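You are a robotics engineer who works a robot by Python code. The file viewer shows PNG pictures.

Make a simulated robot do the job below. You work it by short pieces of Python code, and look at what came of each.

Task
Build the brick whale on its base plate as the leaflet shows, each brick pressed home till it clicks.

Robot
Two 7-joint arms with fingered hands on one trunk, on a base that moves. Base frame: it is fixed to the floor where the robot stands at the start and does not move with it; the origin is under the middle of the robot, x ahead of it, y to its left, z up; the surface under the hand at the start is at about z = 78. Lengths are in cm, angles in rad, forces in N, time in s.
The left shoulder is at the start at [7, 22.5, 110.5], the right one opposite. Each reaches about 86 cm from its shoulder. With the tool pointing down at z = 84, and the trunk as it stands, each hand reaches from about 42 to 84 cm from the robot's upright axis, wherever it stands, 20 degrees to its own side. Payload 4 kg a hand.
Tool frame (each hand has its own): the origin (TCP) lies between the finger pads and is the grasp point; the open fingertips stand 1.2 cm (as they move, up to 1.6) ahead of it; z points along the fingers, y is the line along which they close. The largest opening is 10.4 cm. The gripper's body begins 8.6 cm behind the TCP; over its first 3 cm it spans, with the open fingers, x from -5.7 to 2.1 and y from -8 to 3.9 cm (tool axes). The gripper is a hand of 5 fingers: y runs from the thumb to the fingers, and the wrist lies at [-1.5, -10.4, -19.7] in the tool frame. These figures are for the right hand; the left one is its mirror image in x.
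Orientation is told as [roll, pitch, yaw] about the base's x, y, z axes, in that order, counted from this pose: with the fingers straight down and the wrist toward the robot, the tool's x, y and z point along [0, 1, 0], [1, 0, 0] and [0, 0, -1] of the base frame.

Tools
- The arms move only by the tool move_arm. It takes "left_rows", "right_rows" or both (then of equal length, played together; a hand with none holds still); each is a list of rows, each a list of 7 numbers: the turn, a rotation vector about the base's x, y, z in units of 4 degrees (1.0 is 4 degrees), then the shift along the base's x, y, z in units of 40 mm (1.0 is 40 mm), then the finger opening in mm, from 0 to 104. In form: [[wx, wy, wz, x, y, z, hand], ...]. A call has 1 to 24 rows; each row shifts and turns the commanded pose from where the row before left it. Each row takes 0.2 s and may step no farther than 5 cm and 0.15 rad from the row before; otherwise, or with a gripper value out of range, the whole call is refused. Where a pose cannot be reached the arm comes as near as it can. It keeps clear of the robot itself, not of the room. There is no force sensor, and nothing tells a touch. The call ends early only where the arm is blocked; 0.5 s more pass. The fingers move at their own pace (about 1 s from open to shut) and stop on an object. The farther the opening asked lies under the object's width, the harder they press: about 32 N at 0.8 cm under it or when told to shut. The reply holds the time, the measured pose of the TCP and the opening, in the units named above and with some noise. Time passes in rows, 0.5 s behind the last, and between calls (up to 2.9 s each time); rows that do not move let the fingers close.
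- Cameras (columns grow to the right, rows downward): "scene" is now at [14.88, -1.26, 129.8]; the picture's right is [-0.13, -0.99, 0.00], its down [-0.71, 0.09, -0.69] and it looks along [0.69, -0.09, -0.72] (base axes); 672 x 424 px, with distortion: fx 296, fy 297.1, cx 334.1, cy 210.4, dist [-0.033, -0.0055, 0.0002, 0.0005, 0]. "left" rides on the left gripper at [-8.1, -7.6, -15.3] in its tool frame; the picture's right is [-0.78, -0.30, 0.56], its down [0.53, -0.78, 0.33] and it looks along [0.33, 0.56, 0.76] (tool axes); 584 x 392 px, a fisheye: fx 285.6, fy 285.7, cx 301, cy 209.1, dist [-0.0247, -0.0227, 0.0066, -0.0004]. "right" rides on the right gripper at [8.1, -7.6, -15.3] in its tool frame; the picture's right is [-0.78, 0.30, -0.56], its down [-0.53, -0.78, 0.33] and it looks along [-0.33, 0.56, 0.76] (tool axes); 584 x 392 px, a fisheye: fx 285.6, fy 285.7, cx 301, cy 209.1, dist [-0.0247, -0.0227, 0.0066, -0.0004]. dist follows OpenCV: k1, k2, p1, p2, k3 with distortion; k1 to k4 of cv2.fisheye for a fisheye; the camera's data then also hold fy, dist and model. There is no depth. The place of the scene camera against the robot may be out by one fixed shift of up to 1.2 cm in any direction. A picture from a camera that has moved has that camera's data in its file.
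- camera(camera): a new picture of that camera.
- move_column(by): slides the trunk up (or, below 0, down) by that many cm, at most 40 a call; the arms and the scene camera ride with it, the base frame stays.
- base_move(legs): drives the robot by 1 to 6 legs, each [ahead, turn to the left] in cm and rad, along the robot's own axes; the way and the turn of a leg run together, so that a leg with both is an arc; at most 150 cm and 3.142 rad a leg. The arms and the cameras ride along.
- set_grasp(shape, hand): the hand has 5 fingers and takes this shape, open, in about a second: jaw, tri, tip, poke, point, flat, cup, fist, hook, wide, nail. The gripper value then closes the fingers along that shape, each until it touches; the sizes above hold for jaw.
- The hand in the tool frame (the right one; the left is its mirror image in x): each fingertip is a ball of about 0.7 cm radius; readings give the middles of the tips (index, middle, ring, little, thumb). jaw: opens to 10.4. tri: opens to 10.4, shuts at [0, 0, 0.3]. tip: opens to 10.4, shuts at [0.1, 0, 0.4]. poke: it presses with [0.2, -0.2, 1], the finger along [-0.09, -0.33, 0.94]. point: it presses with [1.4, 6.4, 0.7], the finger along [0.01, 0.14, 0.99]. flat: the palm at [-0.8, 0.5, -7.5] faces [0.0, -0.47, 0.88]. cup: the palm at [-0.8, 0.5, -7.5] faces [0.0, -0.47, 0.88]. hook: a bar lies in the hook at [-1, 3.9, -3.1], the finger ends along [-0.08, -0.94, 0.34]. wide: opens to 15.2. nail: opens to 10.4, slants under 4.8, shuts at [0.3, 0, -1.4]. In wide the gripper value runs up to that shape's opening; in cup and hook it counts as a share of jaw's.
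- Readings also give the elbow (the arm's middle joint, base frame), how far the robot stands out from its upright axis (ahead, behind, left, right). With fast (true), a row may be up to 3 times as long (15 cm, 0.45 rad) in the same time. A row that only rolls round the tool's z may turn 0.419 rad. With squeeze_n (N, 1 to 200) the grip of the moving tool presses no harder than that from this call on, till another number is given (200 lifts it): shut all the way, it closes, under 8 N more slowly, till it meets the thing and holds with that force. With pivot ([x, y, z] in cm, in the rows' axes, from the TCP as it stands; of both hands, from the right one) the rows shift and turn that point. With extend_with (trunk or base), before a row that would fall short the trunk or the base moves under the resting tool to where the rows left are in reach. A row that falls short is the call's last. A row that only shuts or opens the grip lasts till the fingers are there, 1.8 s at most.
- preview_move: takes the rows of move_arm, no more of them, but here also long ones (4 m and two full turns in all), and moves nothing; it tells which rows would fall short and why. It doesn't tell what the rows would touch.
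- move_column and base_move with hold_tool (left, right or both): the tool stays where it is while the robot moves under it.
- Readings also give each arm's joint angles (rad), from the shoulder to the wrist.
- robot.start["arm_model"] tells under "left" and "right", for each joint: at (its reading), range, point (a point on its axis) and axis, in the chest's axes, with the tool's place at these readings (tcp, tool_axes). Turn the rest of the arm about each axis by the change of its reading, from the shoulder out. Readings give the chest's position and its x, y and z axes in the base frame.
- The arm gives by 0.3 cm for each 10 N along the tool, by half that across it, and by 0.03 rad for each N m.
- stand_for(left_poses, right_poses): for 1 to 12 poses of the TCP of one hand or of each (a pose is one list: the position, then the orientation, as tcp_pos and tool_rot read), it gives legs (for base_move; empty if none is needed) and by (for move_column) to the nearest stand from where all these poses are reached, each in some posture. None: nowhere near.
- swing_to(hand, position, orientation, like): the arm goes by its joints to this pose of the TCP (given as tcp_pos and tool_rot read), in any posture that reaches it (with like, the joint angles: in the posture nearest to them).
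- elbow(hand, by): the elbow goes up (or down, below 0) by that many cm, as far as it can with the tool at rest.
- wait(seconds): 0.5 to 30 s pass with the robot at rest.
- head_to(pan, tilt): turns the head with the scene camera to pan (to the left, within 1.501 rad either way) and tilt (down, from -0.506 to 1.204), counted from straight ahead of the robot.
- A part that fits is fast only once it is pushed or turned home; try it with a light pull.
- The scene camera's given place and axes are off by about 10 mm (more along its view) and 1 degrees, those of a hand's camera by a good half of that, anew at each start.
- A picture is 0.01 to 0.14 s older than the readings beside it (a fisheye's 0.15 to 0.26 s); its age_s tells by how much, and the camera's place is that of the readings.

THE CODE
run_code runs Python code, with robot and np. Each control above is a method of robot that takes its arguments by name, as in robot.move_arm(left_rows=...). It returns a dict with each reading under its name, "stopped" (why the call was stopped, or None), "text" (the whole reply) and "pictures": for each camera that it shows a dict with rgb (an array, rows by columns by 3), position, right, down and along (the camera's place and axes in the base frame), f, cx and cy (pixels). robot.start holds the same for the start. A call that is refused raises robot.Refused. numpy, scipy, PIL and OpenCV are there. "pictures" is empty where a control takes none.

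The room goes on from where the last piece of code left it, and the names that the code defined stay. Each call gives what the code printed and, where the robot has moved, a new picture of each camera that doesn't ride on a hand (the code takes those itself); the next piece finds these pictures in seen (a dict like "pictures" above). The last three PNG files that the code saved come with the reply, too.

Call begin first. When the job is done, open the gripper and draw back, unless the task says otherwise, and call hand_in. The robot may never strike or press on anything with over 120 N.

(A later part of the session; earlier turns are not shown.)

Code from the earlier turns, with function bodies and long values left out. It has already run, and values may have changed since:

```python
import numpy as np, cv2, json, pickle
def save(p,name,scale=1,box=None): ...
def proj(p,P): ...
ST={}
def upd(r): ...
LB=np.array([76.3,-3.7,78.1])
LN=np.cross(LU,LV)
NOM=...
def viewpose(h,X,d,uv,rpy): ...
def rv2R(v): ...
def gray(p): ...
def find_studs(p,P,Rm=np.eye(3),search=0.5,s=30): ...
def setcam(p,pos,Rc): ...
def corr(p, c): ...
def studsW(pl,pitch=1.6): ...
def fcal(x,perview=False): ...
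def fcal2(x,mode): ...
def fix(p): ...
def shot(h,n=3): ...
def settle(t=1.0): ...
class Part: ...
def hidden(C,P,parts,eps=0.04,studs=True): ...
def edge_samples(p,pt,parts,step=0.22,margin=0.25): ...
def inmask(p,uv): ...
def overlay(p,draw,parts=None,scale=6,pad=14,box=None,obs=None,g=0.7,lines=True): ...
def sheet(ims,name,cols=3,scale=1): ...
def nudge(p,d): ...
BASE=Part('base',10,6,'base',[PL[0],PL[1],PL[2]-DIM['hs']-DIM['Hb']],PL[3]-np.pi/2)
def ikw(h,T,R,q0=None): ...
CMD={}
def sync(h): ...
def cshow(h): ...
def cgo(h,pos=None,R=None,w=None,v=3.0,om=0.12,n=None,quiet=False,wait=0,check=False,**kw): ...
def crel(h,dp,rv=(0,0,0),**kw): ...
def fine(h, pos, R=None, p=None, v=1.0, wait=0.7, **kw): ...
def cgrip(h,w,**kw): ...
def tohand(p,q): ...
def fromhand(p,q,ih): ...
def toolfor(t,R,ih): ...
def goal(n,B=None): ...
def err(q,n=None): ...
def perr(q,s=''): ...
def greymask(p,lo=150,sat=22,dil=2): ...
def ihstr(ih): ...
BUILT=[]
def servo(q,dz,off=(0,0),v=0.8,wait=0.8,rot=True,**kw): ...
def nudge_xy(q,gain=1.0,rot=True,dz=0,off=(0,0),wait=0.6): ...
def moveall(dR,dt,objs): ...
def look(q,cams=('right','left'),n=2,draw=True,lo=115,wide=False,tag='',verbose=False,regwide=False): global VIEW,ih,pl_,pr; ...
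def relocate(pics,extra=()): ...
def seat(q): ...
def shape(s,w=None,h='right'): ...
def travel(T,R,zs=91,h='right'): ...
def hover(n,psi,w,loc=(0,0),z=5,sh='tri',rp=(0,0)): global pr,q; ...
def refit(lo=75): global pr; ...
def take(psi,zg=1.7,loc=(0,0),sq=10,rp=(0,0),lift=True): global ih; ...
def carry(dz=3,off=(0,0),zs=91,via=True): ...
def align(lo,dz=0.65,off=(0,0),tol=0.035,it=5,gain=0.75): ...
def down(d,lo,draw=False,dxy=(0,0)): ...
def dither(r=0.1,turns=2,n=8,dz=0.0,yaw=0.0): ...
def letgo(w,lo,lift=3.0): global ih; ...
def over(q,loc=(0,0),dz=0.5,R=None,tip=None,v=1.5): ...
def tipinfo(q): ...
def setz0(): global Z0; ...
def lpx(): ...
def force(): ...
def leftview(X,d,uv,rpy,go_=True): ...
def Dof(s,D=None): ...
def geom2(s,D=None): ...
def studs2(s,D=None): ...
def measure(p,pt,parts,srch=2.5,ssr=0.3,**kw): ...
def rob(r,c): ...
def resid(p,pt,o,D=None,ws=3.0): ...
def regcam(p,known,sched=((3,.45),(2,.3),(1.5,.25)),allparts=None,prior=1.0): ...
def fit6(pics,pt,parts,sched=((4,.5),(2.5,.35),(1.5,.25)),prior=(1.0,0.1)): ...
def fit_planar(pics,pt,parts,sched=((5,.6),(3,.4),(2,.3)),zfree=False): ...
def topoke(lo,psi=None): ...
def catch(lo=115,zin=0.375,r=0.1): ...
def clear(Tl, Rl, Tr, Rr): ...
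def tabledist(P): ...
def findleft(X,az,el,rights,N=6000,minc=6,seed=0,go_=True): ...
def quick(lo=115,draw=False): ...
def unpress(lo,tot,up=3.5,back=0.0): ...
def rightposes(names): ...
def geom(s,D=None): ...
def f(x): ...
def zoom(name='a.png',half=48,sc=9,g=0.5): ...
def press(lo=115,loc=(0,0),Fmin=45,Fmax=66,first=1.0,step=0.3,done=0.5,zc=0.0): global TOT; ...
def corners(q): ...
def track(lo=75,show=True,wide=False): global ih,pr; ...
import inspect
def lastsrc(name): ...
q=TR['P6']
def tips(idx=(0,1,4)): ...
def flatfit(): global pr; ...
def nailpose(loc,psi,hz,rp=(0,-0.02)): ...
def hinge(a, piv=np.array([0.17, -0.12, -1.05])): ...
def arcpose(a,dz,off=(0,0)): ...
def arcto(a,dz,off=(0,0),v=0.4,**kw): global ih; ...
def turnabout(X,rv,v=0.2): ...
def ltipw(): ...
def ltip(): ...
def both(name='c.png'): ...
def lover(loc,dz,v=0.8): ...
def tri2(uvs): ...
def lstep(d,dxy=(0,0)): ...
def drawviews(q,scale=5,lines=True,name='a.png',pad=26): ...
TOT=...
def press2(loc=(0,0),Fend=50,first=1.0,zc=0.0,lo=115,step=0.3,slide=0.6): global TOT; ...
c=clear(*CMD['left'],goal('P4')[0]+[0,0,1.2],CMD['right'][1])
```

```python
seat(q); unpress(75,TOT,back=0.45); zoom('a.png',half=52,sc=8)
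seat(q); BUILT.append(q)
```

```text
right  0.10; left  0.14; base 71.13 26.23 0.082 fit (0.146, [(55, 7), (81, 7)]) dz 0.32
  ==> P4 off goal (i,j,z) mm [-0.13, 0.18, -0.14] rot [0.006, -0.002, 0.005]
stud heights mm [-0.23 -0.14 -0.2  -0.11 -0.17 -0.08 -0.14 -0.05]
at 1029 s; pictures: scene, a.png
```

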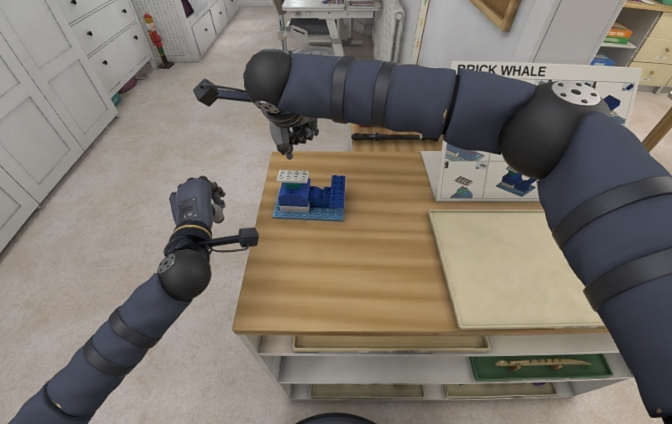

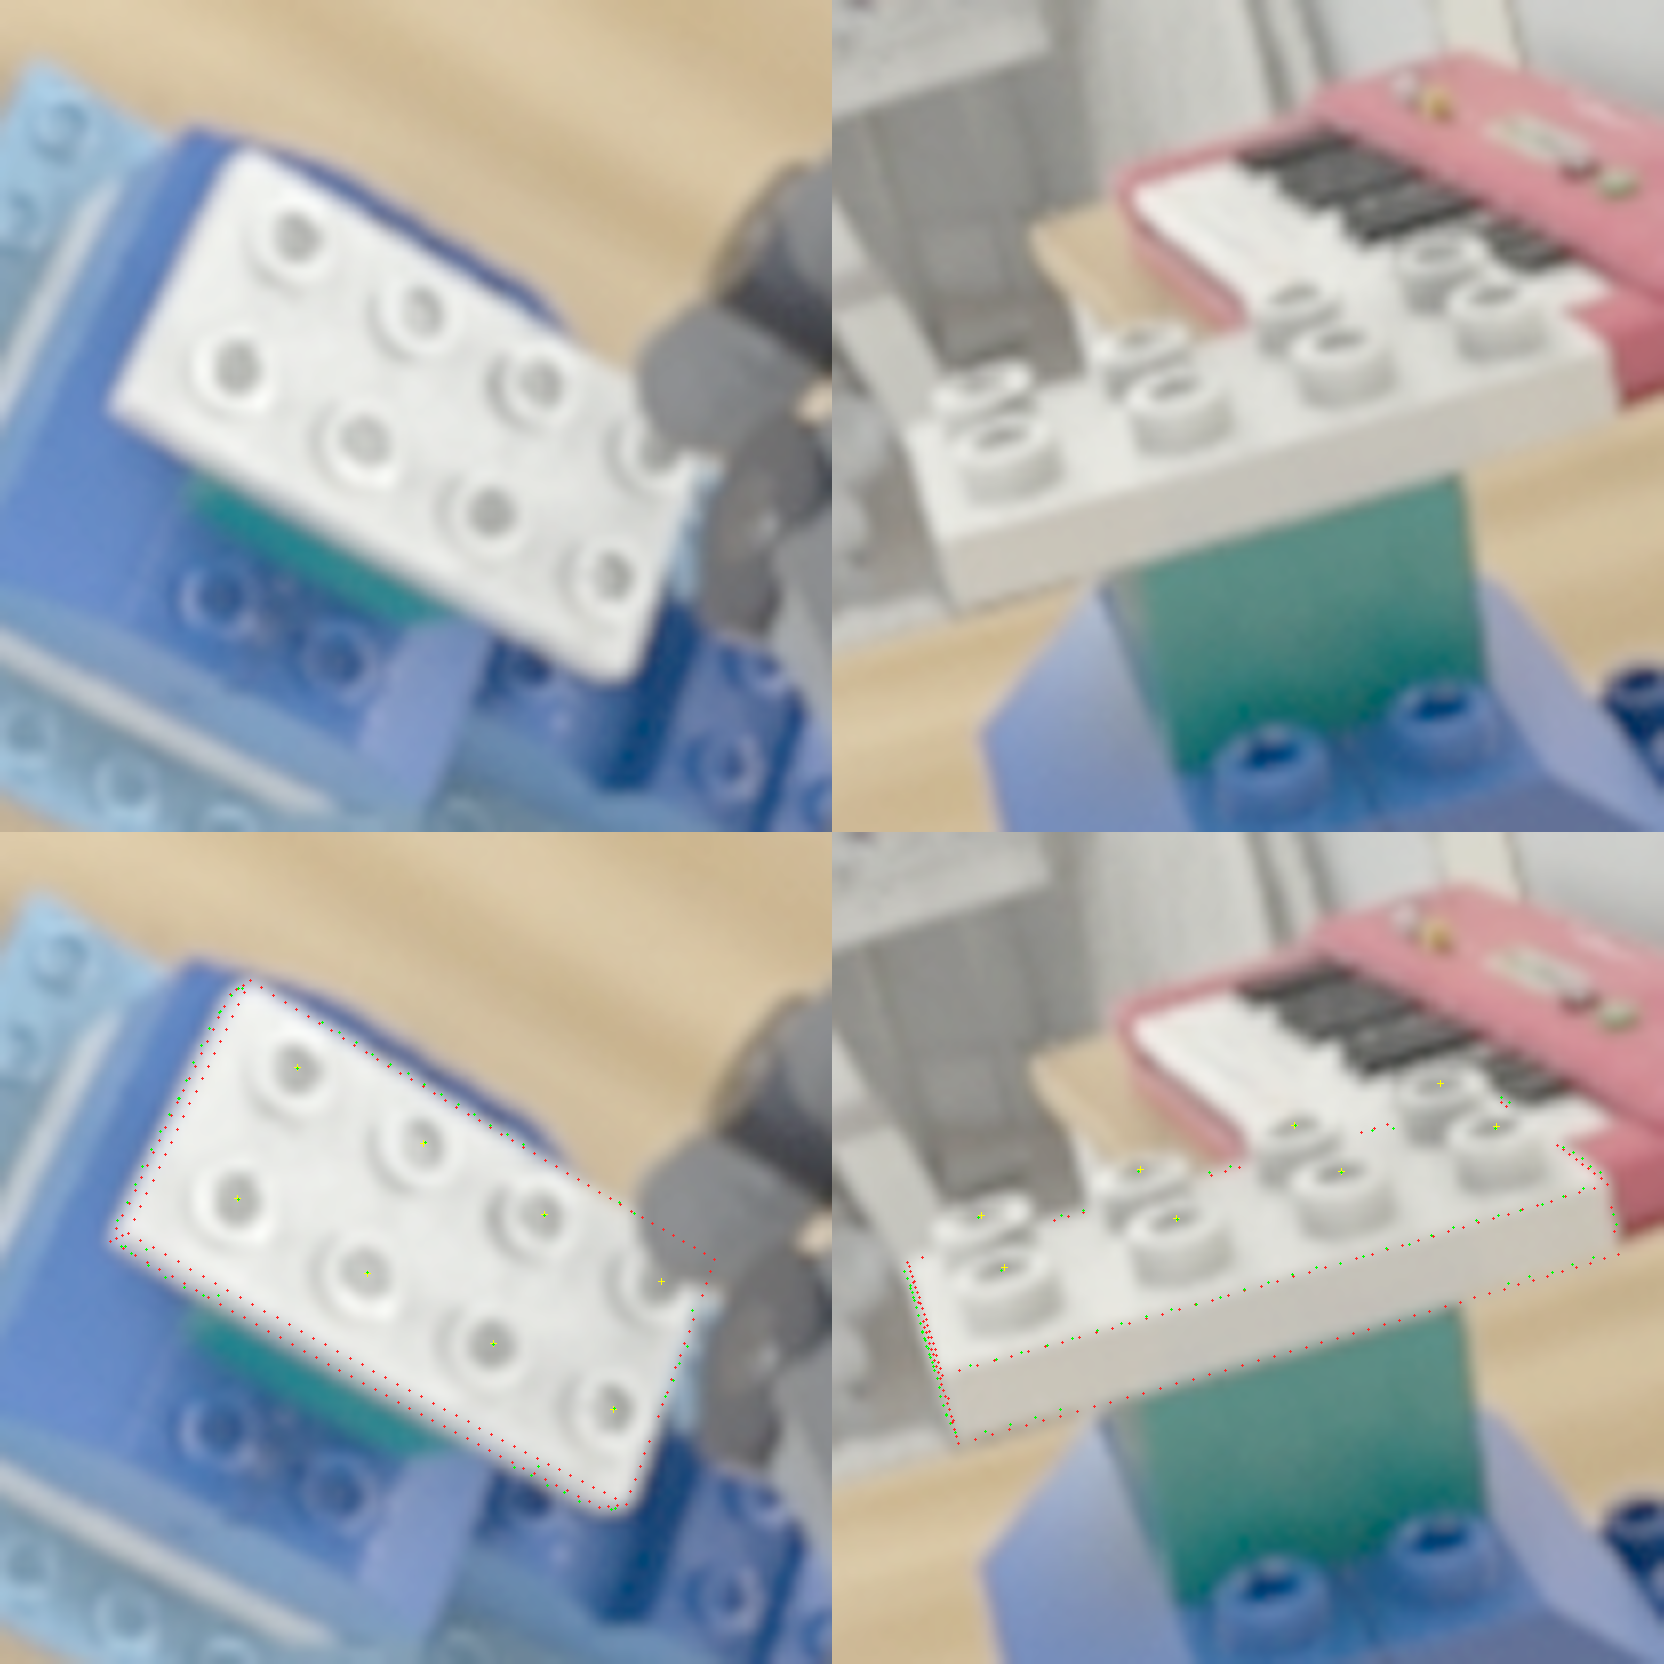

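```python
crel('right',[-2,-6,2],quiet=True)
cgo('right',[62,-8,95],[0,0,0.3],v=3,check=True,quiet=True)
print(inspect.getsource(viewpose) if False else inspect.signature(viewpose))
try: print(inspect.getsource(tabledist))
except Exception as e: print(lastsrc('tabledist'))
print(lastsrc('viewpose'))
def findview(h,X,az,el,dr=(13,20),N=12000,seed=0,daz=12,de=5,mm=3.5):
    rng=np.random.default_rng(seed); C=[]; sg=1 if h=='left' else -1
    lo_=np.array([-2.3 if sg>0 else -5.8,-5.5,-12.9]); hi_=np.array([5.8 if sg>0 else 2.3,4.1,1])
    box=np.array([(x,y,z) for x in(lo_[0],hi_[0]) for y in(-5.5,4.1) for z in(-12.9,-3)]+[(0,0,1)])
    mp=np.array([BASE.W([x,y,z]) for x in(-8,-4,0,4,8) for y in(-4.8,0,4.8) for z in(1,5.5,9.5)])
    for k in range(N):
        d=rng.uniform(*dr); u=rng.uniform(400,500); uv=(u if sg>0 else 602-u,rng.uniform(110,290))
        rpy=(sg*rng.uniform(-0.6,0.4),rng.uniform(-1.35,-0.5),np.radians(az-180+15*sg)+rng.uniform(-0.6,0.6))
        T,R=viewpose(h,X,d,uv,rpy); c=T+R@NOM[h]['t']; dd=c-X
        e=np.degrees(np.arcsin(dd[2]/d)); a=np.degrees(np.arctan2(dd[1],dd[0]))%360
        if abs(e-el)>de or abs((a-az+180)%360-180)>daz: continue
        w=T+R@[1.5*sg,-10.4,-19.7]
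        if tabledist(box@R.T+T).min()<2.5 or tabledist(c)[0]<5 or tabledist(w)[0]<8: continue
        l=(mp-T)@R
        if np.linalg.norm(np.maximum(0,np.maximum(lo_-l,l-hi_)),axis=1).min()<mm: continue
        if np.linalg.norm(mp-c,axis=1).min()<7: continue
        C.append((d+0.15*abs(e-el)+0.08*abs((a-az+180)%360-180)+2*abs(rpy[0]),d,uv,rpy,T,R,e,a))
    C.sort(key=lambda z:z[0])
    for s,d,uv,rpy,T,R,e,a in C[:25]:
        qq,er,mg,pts=ikw(h,T,R)
        if er<0.1 and mg>0.15 and tabledist(np.linspace(pts[3],pts[5],8)).min()>8.5:
            print(h,'d %.1f el %.0f az %.0f'%(d,e,a),'T',T,np.round(rpy,2),np.round(uv),'elbow',pts[3]); return T,R
    print('none',len(C)); return None
Xh=BASE.W([-3.2,-3.2,3.0]); Xt=BASE.W([4,-1.6,2.6])
V1=findview('left',Xh,185,15); V2=findview('left',Xt,175,15); V3=findview('left',BASE.W([-6.4,0,3]),115,10); 
V4=findview('right',BASE.W([6.4,0,2.6]),260,15)
```

```text
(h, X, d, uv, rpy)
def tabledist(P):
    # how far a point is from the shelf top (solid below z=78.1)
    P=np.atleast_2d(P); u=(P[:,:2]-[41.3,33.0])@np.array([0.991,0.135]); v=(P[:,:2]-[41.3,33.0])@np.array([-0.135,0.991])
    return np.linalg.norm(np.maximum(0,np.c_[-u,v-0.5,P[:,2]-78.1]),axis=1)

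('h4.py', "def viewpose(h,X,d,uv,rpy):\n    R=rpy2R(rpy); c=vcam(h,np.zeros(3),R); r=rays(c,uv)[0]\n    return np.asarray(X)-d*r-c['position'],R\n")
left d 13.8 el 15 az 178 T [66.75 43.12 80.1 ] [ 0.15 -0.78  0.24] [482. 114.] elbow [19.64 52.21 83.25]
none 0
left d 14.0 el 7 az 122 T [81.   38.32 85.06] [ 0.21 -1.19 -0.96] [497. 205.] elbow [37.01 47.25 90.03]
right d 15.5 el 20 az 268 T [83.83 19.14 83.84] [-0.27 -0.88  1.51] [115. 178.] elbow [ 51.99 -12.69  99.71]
at 1033 s; pictures: scene
```

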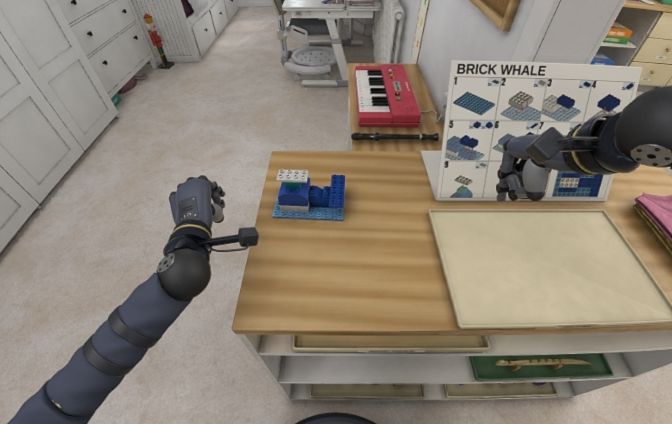

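```python
cgo('left',*V1,v=1.5,check=True,wait=0.8)
V5=findview('right',Xt,205,18,dr=(15,22))
def inspectview(h,name,sc=5,n=6,g=0.55):
    p=shot(h,n); u=np.vstack([proj(p,z.W(z.geom()[0])) for z in [BASE]+BUILT]); H,W=p['rgb'].shape[:2]
    box=(int(max(0,u[:,0].min()-8)),int(max(0,u[:,1].min()-8)),int(min(W,u[:,0].max()+8)),int(min(H,u[:,1].max()+8)))
    sc=int(min(8,1900//max(box[2]-box[0],box[3]-box[1])))
    save(overlay(p,[BASE],[BASE],sc,box=box,lines=False,g=g),name); return p
p1=inspectview('left','a.png')
if V5:
    T,R=V5; print([round(float((T+R@np.array(v)-LB)@LN),1) for v in ([8.1,-7.6,-15.3],[2.4,4,-4],[-5.8,4,-4],[0,0,1],[-1.5,-10.4,-19.7])], T+R@NOM['right']['t'], p1['position'])
```

```text
left at [66.5  43.16 79.98] [0.147, -0.782, 0.227] | off cmd [-0.25  0.04 -0.12] [0.003, -0.005, -0.008] w 0.0 q [0.2, 0.6, -0.6, 1.9, -0.7, -1.0, 1.2]
right d 15.8 el 20 az 202 T [74.23 11.39 84.53] [-0.17 -0.97  0.32] [112. 208.] elbow [ 44.07 -23.46  91.23]
[18.9, 7.3, 7.4, 2.4, 23.5] [56.08 16.46 86.01] [53.91 29.25 85.09]
at 1035 s; pictures: scene, a.png
```

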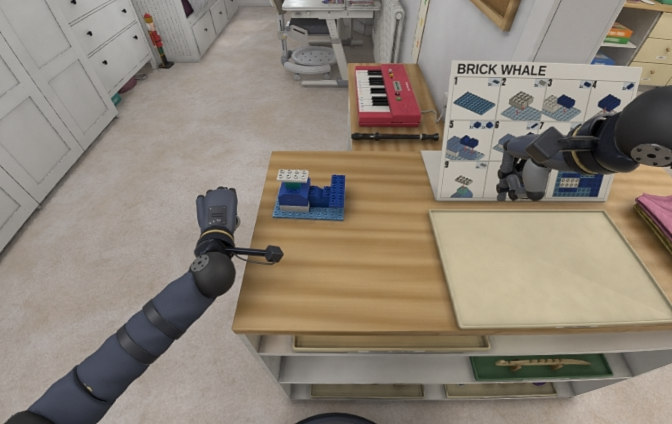

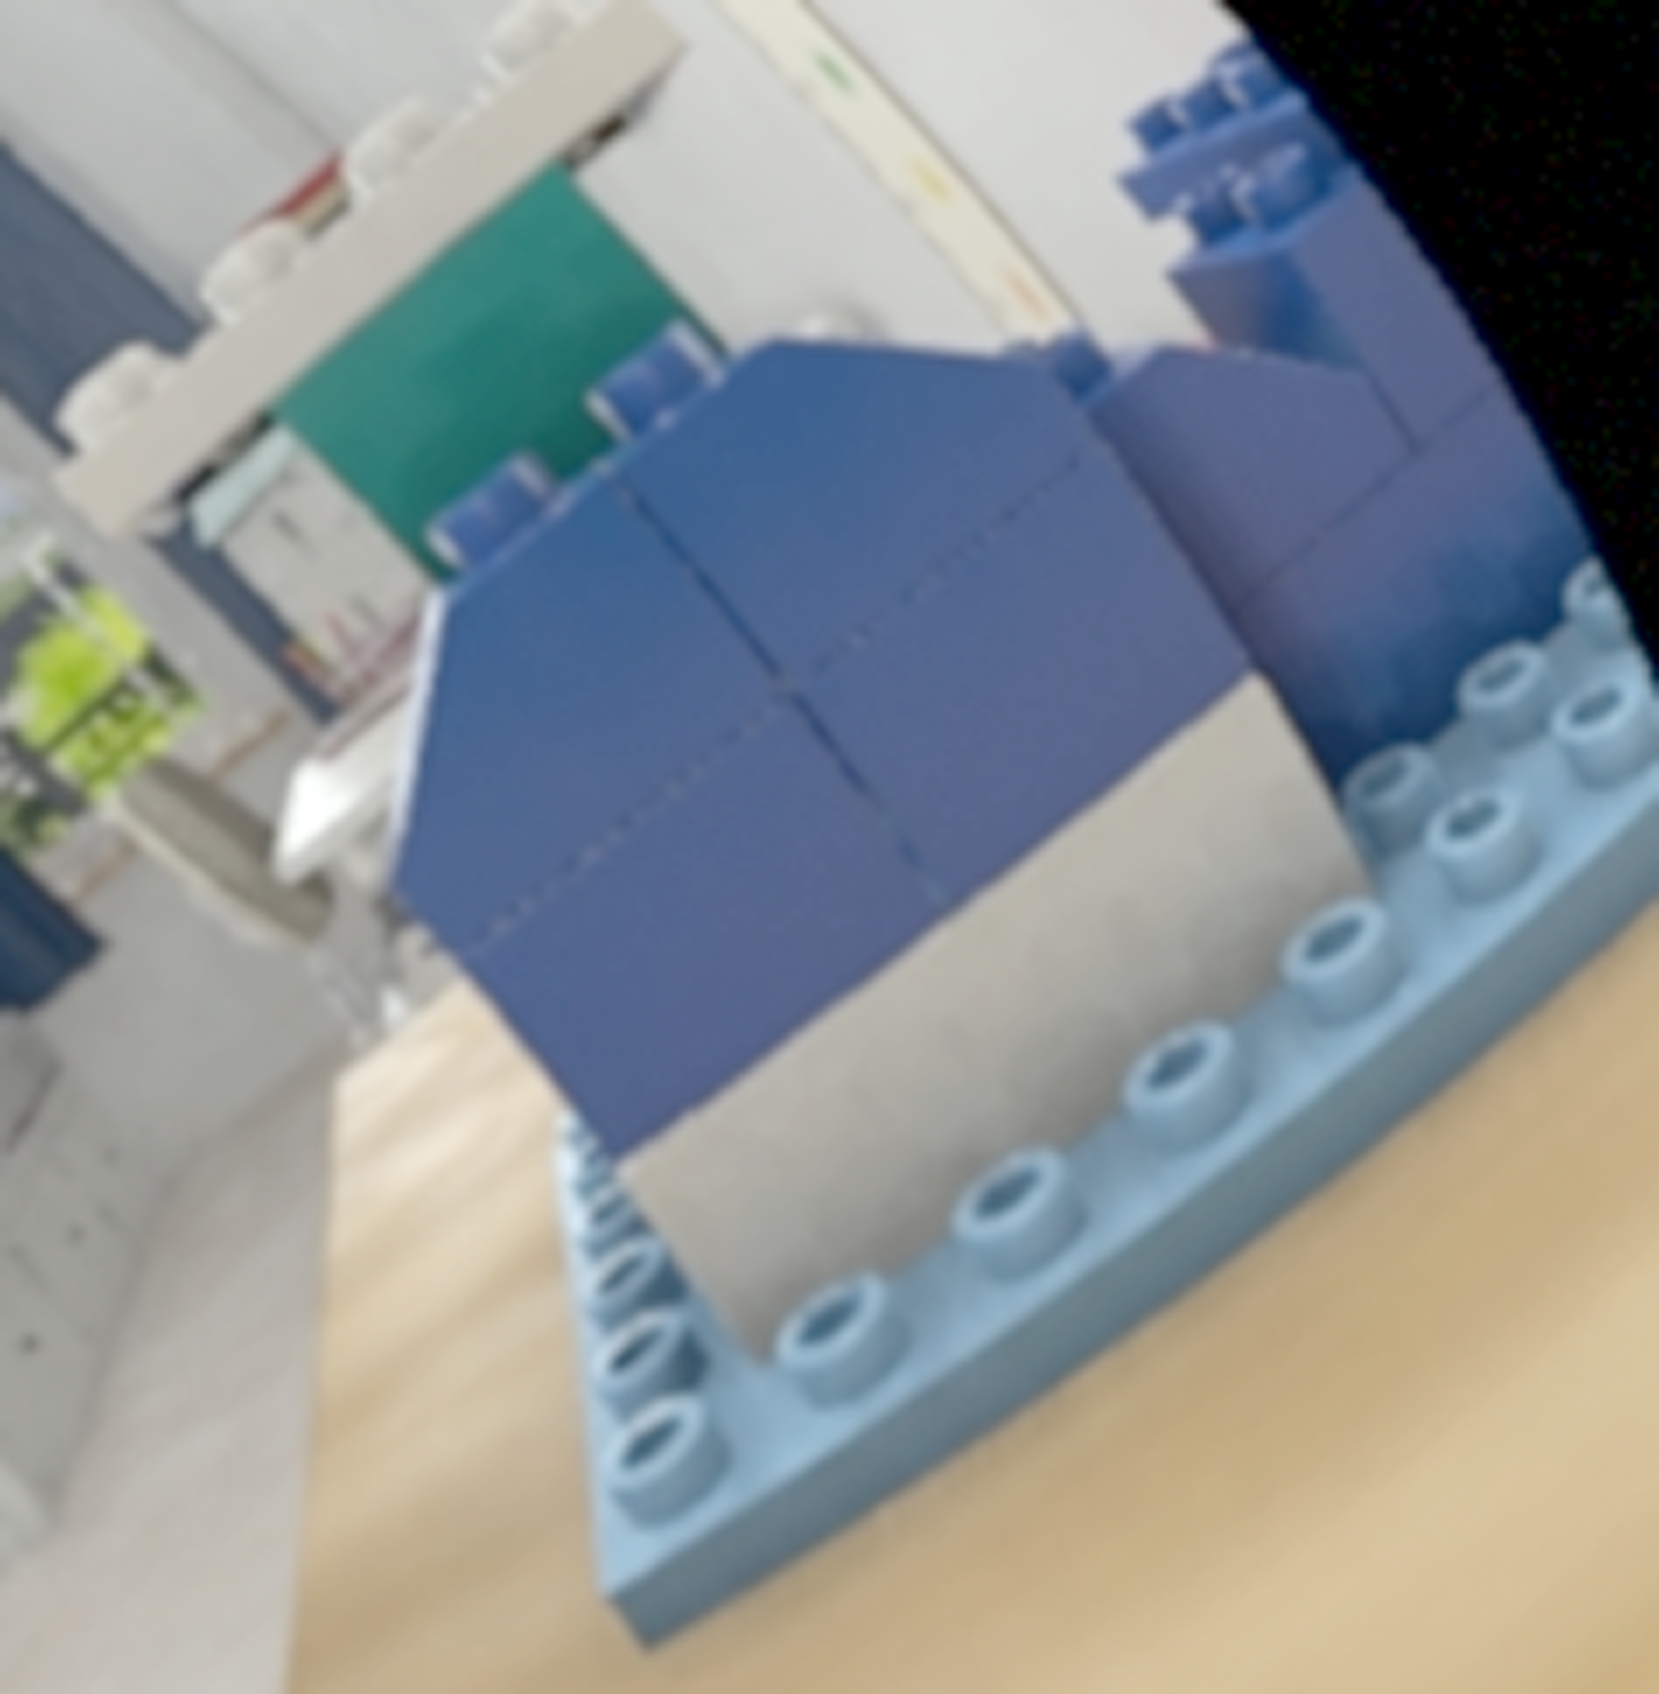

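```python
T,R=V3; print(T+R@NOM['left']['t'],T+R@[1.5,-10.4,-19.7])
crel('left',[0,6,6],v=2,quiet=True)
cgo('left',T+[0,7,3],R,v=2.5,check=True,quiet=True)
cgo('left',T,R,v=1.5,check=True,wait=0.8)
p2=inspectview('left','a.png')
T,R=V5
cgo('right',T+[-7,-3,7],R,v=2.5,check=True,quiet=True)
cgo('right',T,R,v=1.5,check=True,wait=0.8)
p3=inspectview('right','b.png')
```

```text
[63.21 44.35 82.9 ] [66.2  54.86 82.61]
left at [80.77 38.25 85.04] [0.204, -1.193, -0.96] | off cmd [-0.23 -0.07 -0.02] [-0.001, 0.002, -0.006] w 0.0 q [0.8, 0.4, -0.5, 0.6, -0.5, 1.1, 1.1]
right at [74.36 11.18 84.73] [-0.172, -0.966, 0.336] | off cmd [ 0.13 -0.21  0.2 ] [-0.002, 0.003, 0.011] w 0.01 q [1.2, 0.6, -1.8, 1.8, -0.6, -1.3, 1.8]
at 1047 s; pictures: scene, a.png, b.png
```

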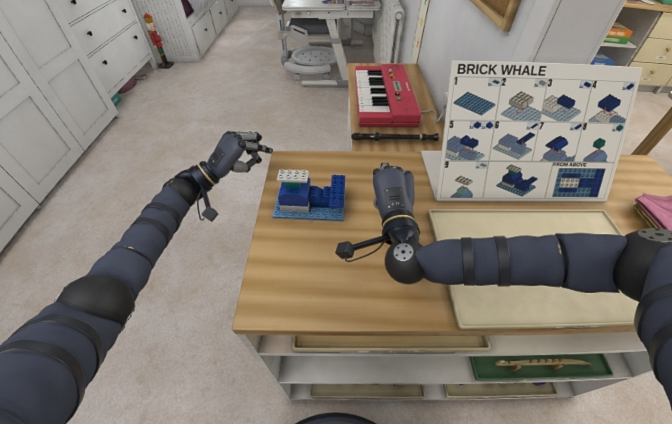

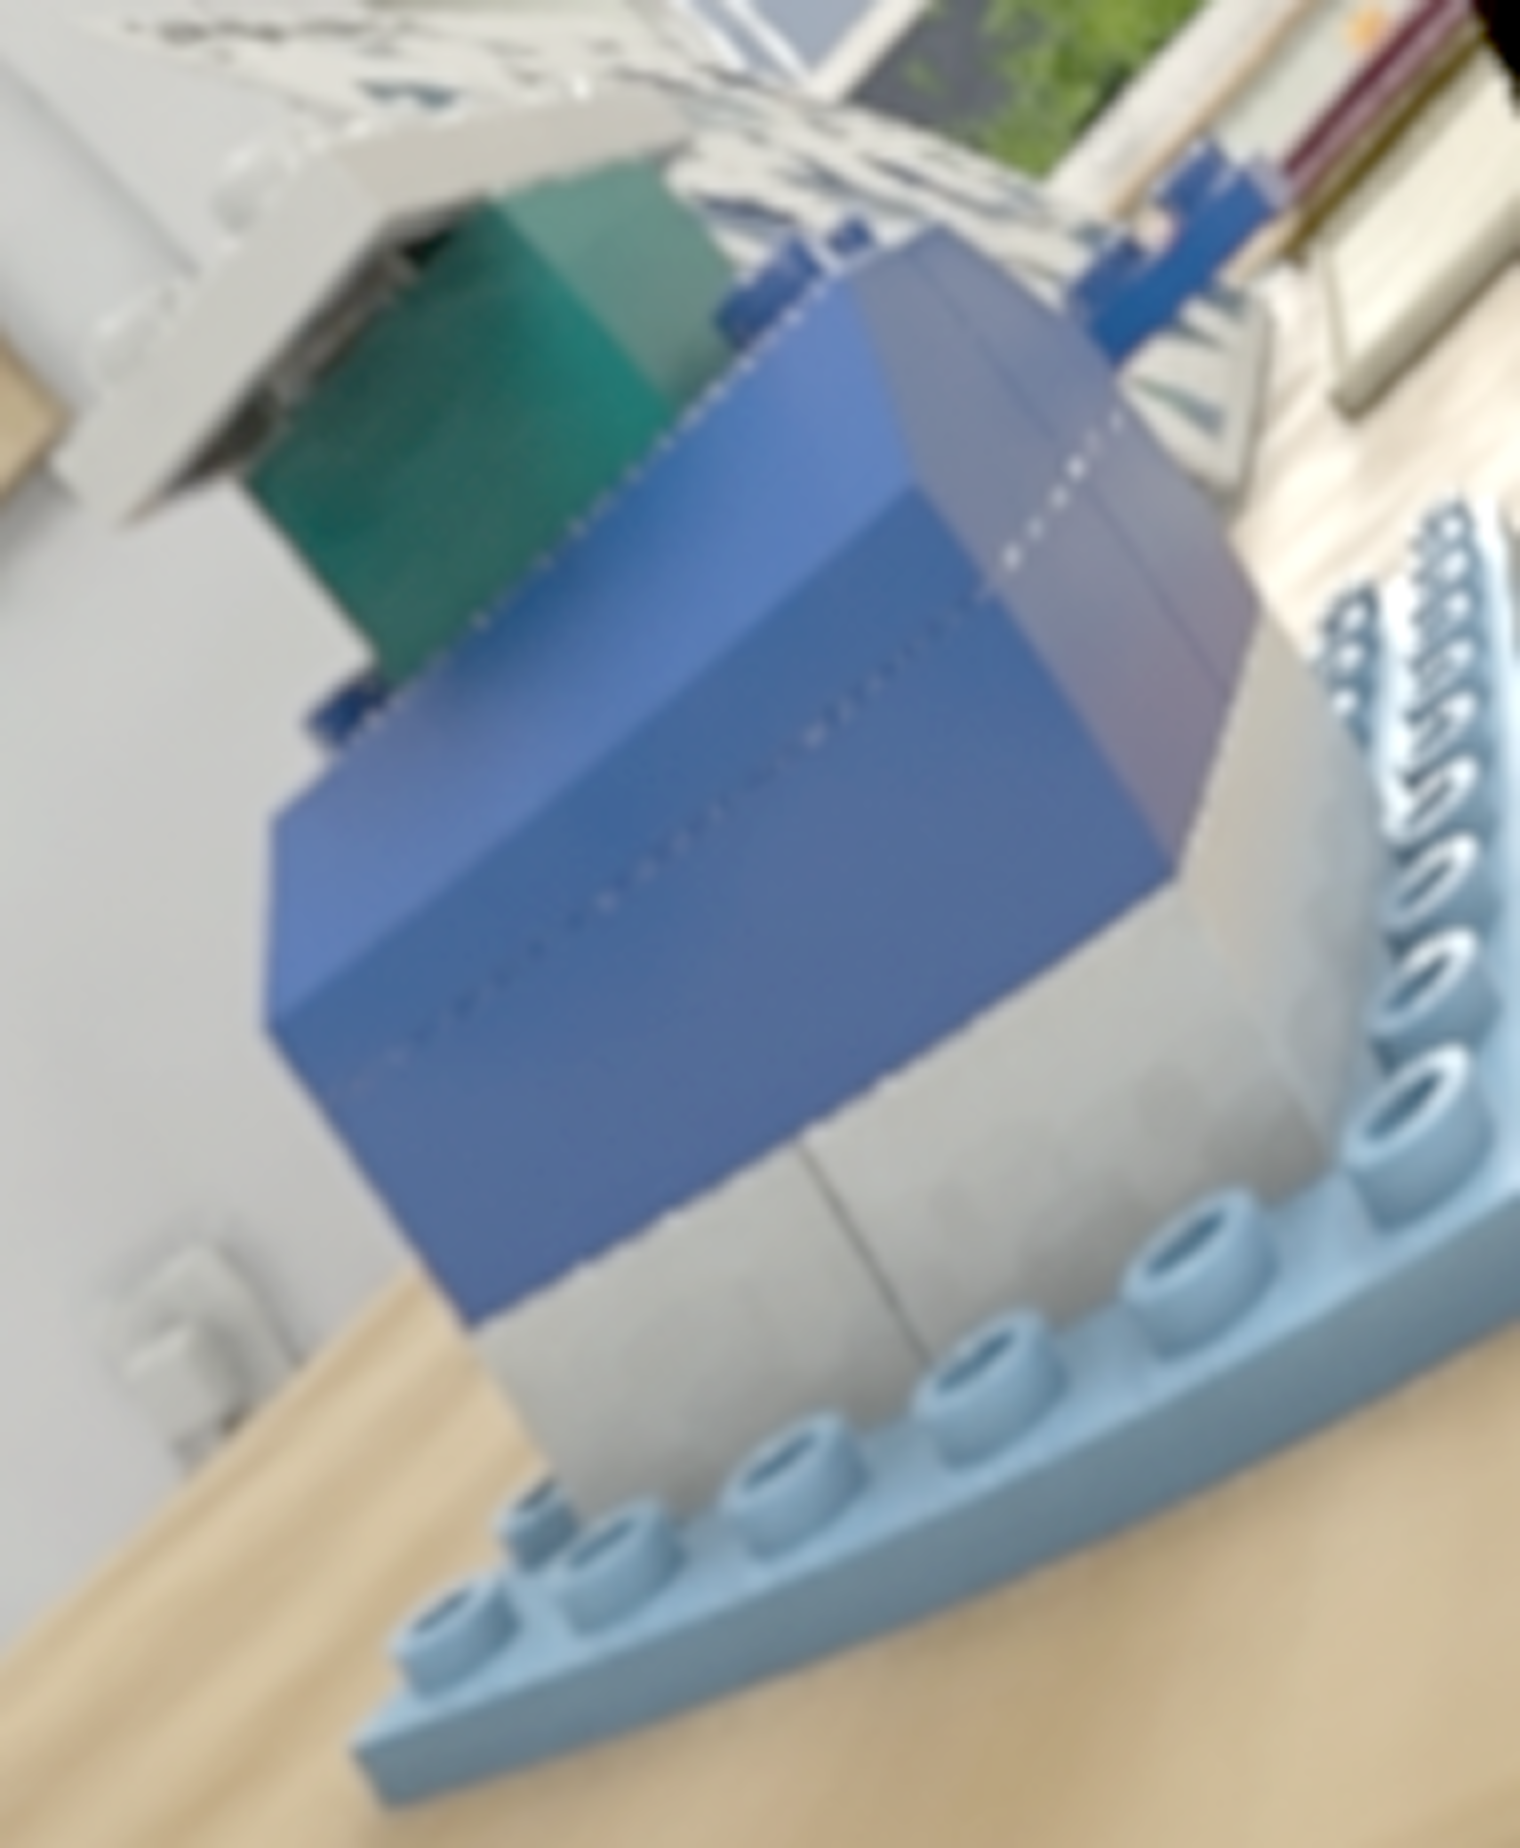

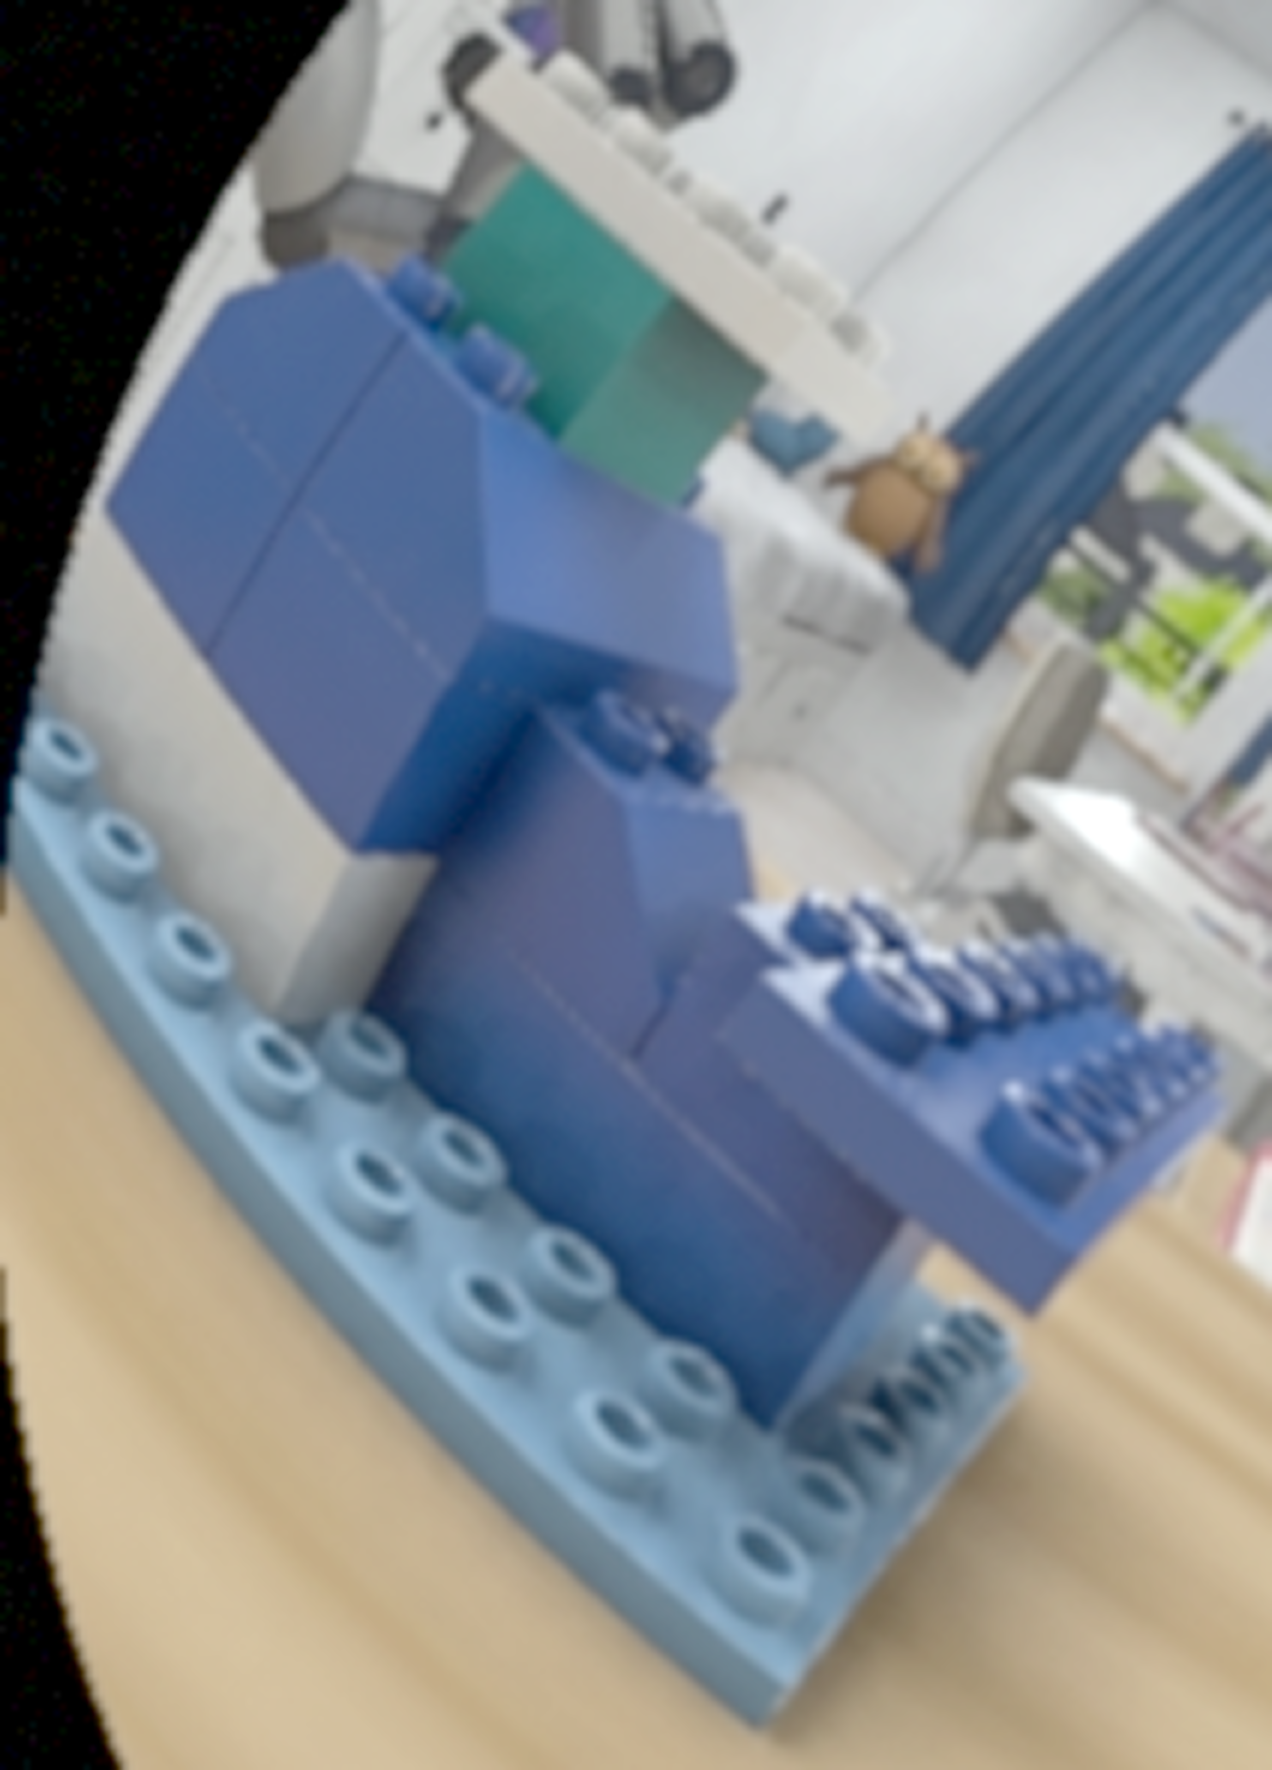

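```python
T,R=V3
cgo('left',T+[0,7,4],R,v=2,check=True,quiet=True)
cgo('left',[54,46,94],[0,-0.5,0],v=3,check=True,quiet=True)
T,R=V5
cgo('right',T+[-8,-2,8],R,v=2,check=True,quiet=True)
ux=np.cross(LN,[0,0,1]); ux/=np.linalg.norm(ux); 
if ux[1]>0: ux=-ux
uy=np.cross(LN,ux); 
if uy[2]<0: uy=-uy
Xl=LB+ux*19+uy*5; print(Xl,ux,uy)
T,R=viewpose('right',Xl,27,(190,200),(0,-0.55,-0.1)); print(T,[round(float((T+R@np.array(v)-LB)@LN),1) for v in ([8.1,-7.6,-15.3],[2.4,4,-4],[-5.8,4,-4],[0,0,1],[-1.5,-10.4,-19.7])],tabledist(T))
```

```text
[ 81.5  -22.17  82.34] [ 0.13 -0.99 -0.  ] [0.53 0.07 0.85]
[ 72.63 -29.54  88.1 ] [26.5, 12.7, 14.3, 10.5, 33.5] [10.]
at 1052 s; pictures: scene
```

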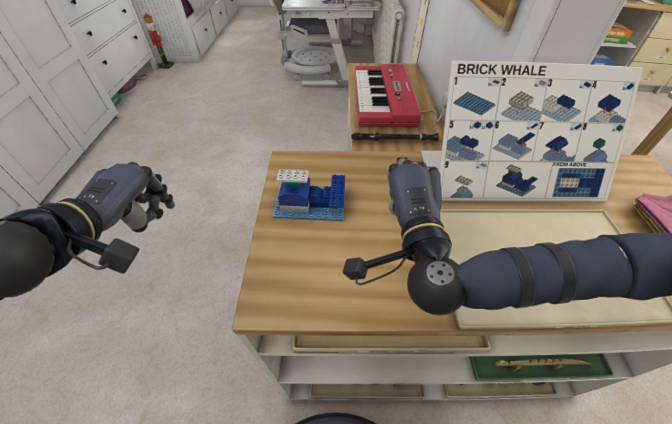

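```python
T2=T+np.array([-0.5,-7,2.0])
cgo('right',[64,-15,93],R,v=3,check=True,quiet=True)
cgo('right',T2,R,v=3,check=True,wait=0.8)
p=shot('right',6); s=48
U,V=np.meshgrid(np.arange(-1,37,1/s),np.arange(17,-1,-1/s))
P=LB+U[...,None]*ux+V[...,None]*uy; uv=proj(p,P.reshape(-1,3)).reshape(*U.shape,2).astype(np.float32)
im=cv2.remap(p['rgb'],uv[...,0],uv[...,1],cv2.INTER_CUBIC); save((255*(im/255.)**0.7).astype(np.uint8),'a.png')
r=robot.camera(camera='scene'); ps=r['pictures']['scene']['rgb']; save(cv2.resize(ps[150:240,255:365],None,fx=8,fy=8,interpolation=cv2.INTER_CUBIC),'b.png')
```

```text
right at [ 72.07 -36.55  90.5 ] [0.005, -0.549, -0.092] | off cmd [-0.06 -0.01  0.4 ] [0.004, 0.001, 0.011] w 0.01 q [1.3, 1.7, -1.6, 1.8, 0.2, -0.4, 1.4]
at 1058 s; pictures: scene, a.png, b.png
```

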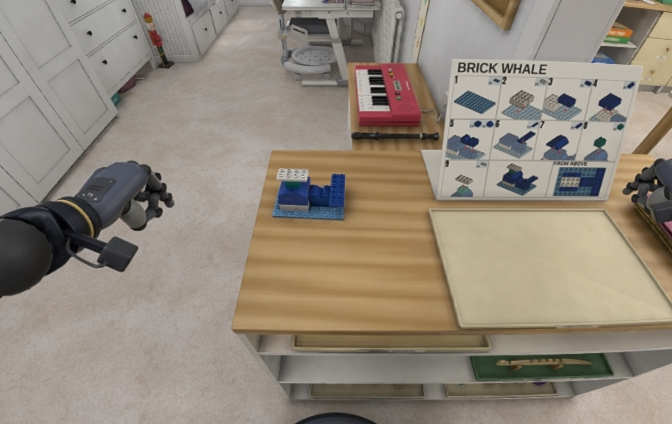

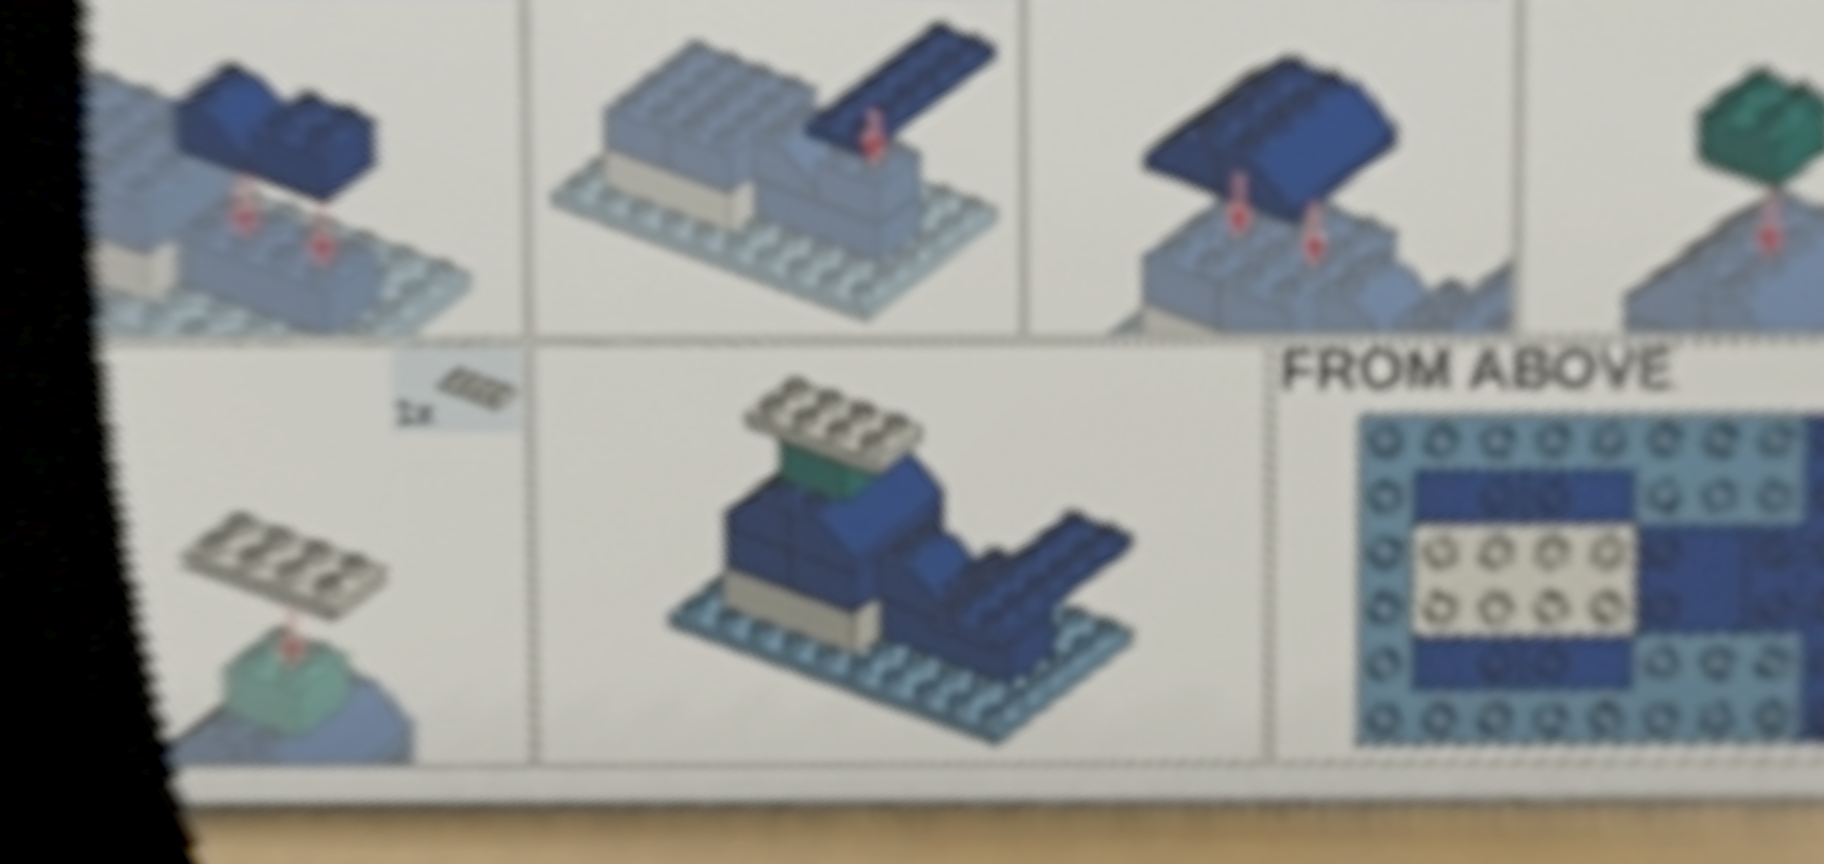

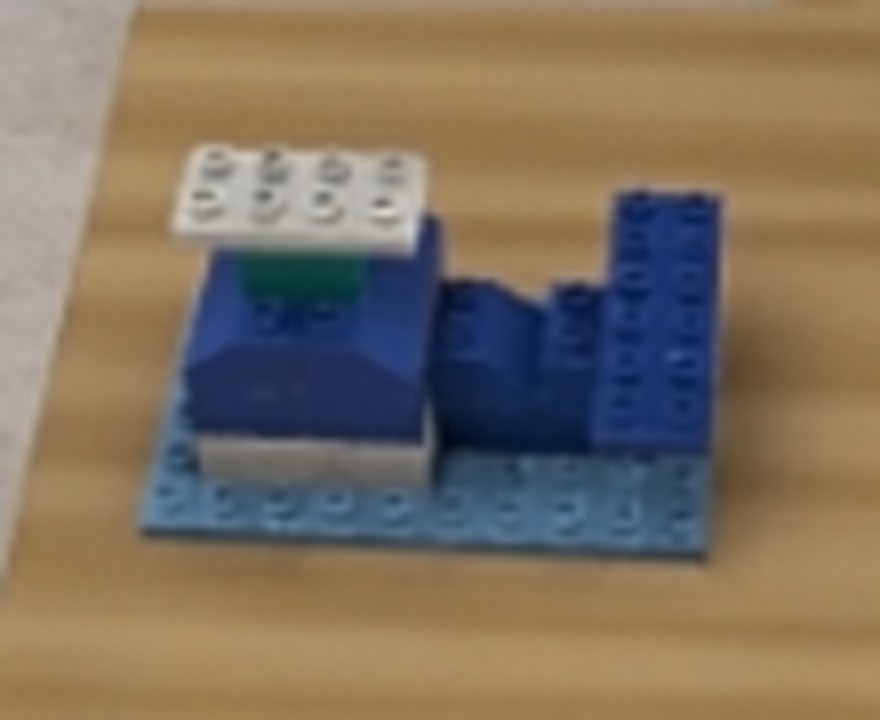

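```python
cgo('right',[58,-24,100],[0,-0.4,0.1],v=3,check=True,quiet=True)
crel('left',[0,0,5],v=2,quiet=True)
for h in ('right','left'):
    upd(robot.set_grasp(shape='jaw',hand=h)); cgrip(h,104,squeeze_n=200)
settle(2.0)
print(ST['right_tcp_pos'],ST['left_tcp_pos'],ST['right_width'],ST['left_width'],BASE.t,BASE.yaw()+np.pi/2)
r=robot.camera(camera='scene'); ps=r['pictures']['scene']['rgb']; save(cv2.resize(ps[150:240,255:365],None,fx=6,fy=6,interpolation=cv2.INTER_CUBIC),'b.png')
```

```text
width 9.73 [[0.6, 5.42, 0.4], [-1.07, 5.86, 0.38], [-2.72, 5.85, 0.05], [-4.34, 5.52, -1.84], [0.01, -6.03, 0.13]]
width 10.38 [[-0.55, 5.8, 0.29], [1.12, 5.91, 0.32], [2.85, 5.99, 0.0], [4.26, 5.75, -1.94], [0.0, -6.01, 0.15]]
[57.84, -24.15, 100.19] [53.92, 45.71, 98.82] 9.62 10.38 [71.13 26.23 78.1 ] 0.08247145210285423
at 1066 s; pictures: scene, b.png
```

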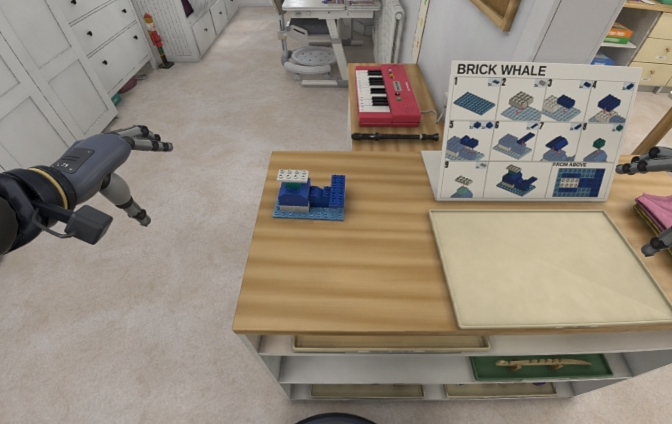

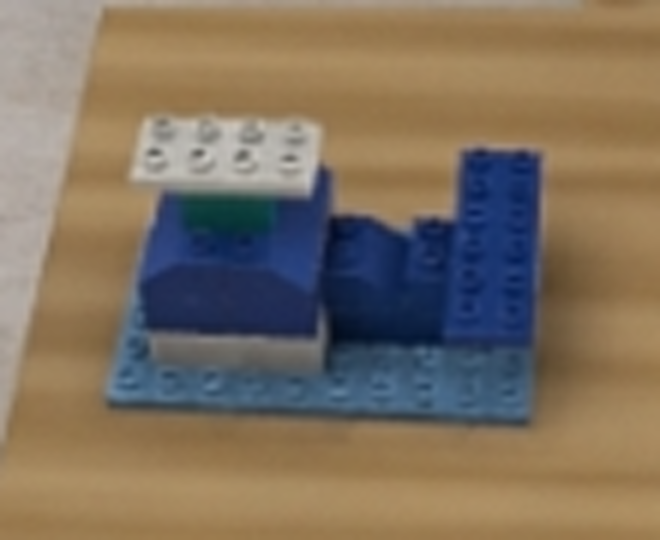

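Request:
hand_in()

```text
Handed in.
```

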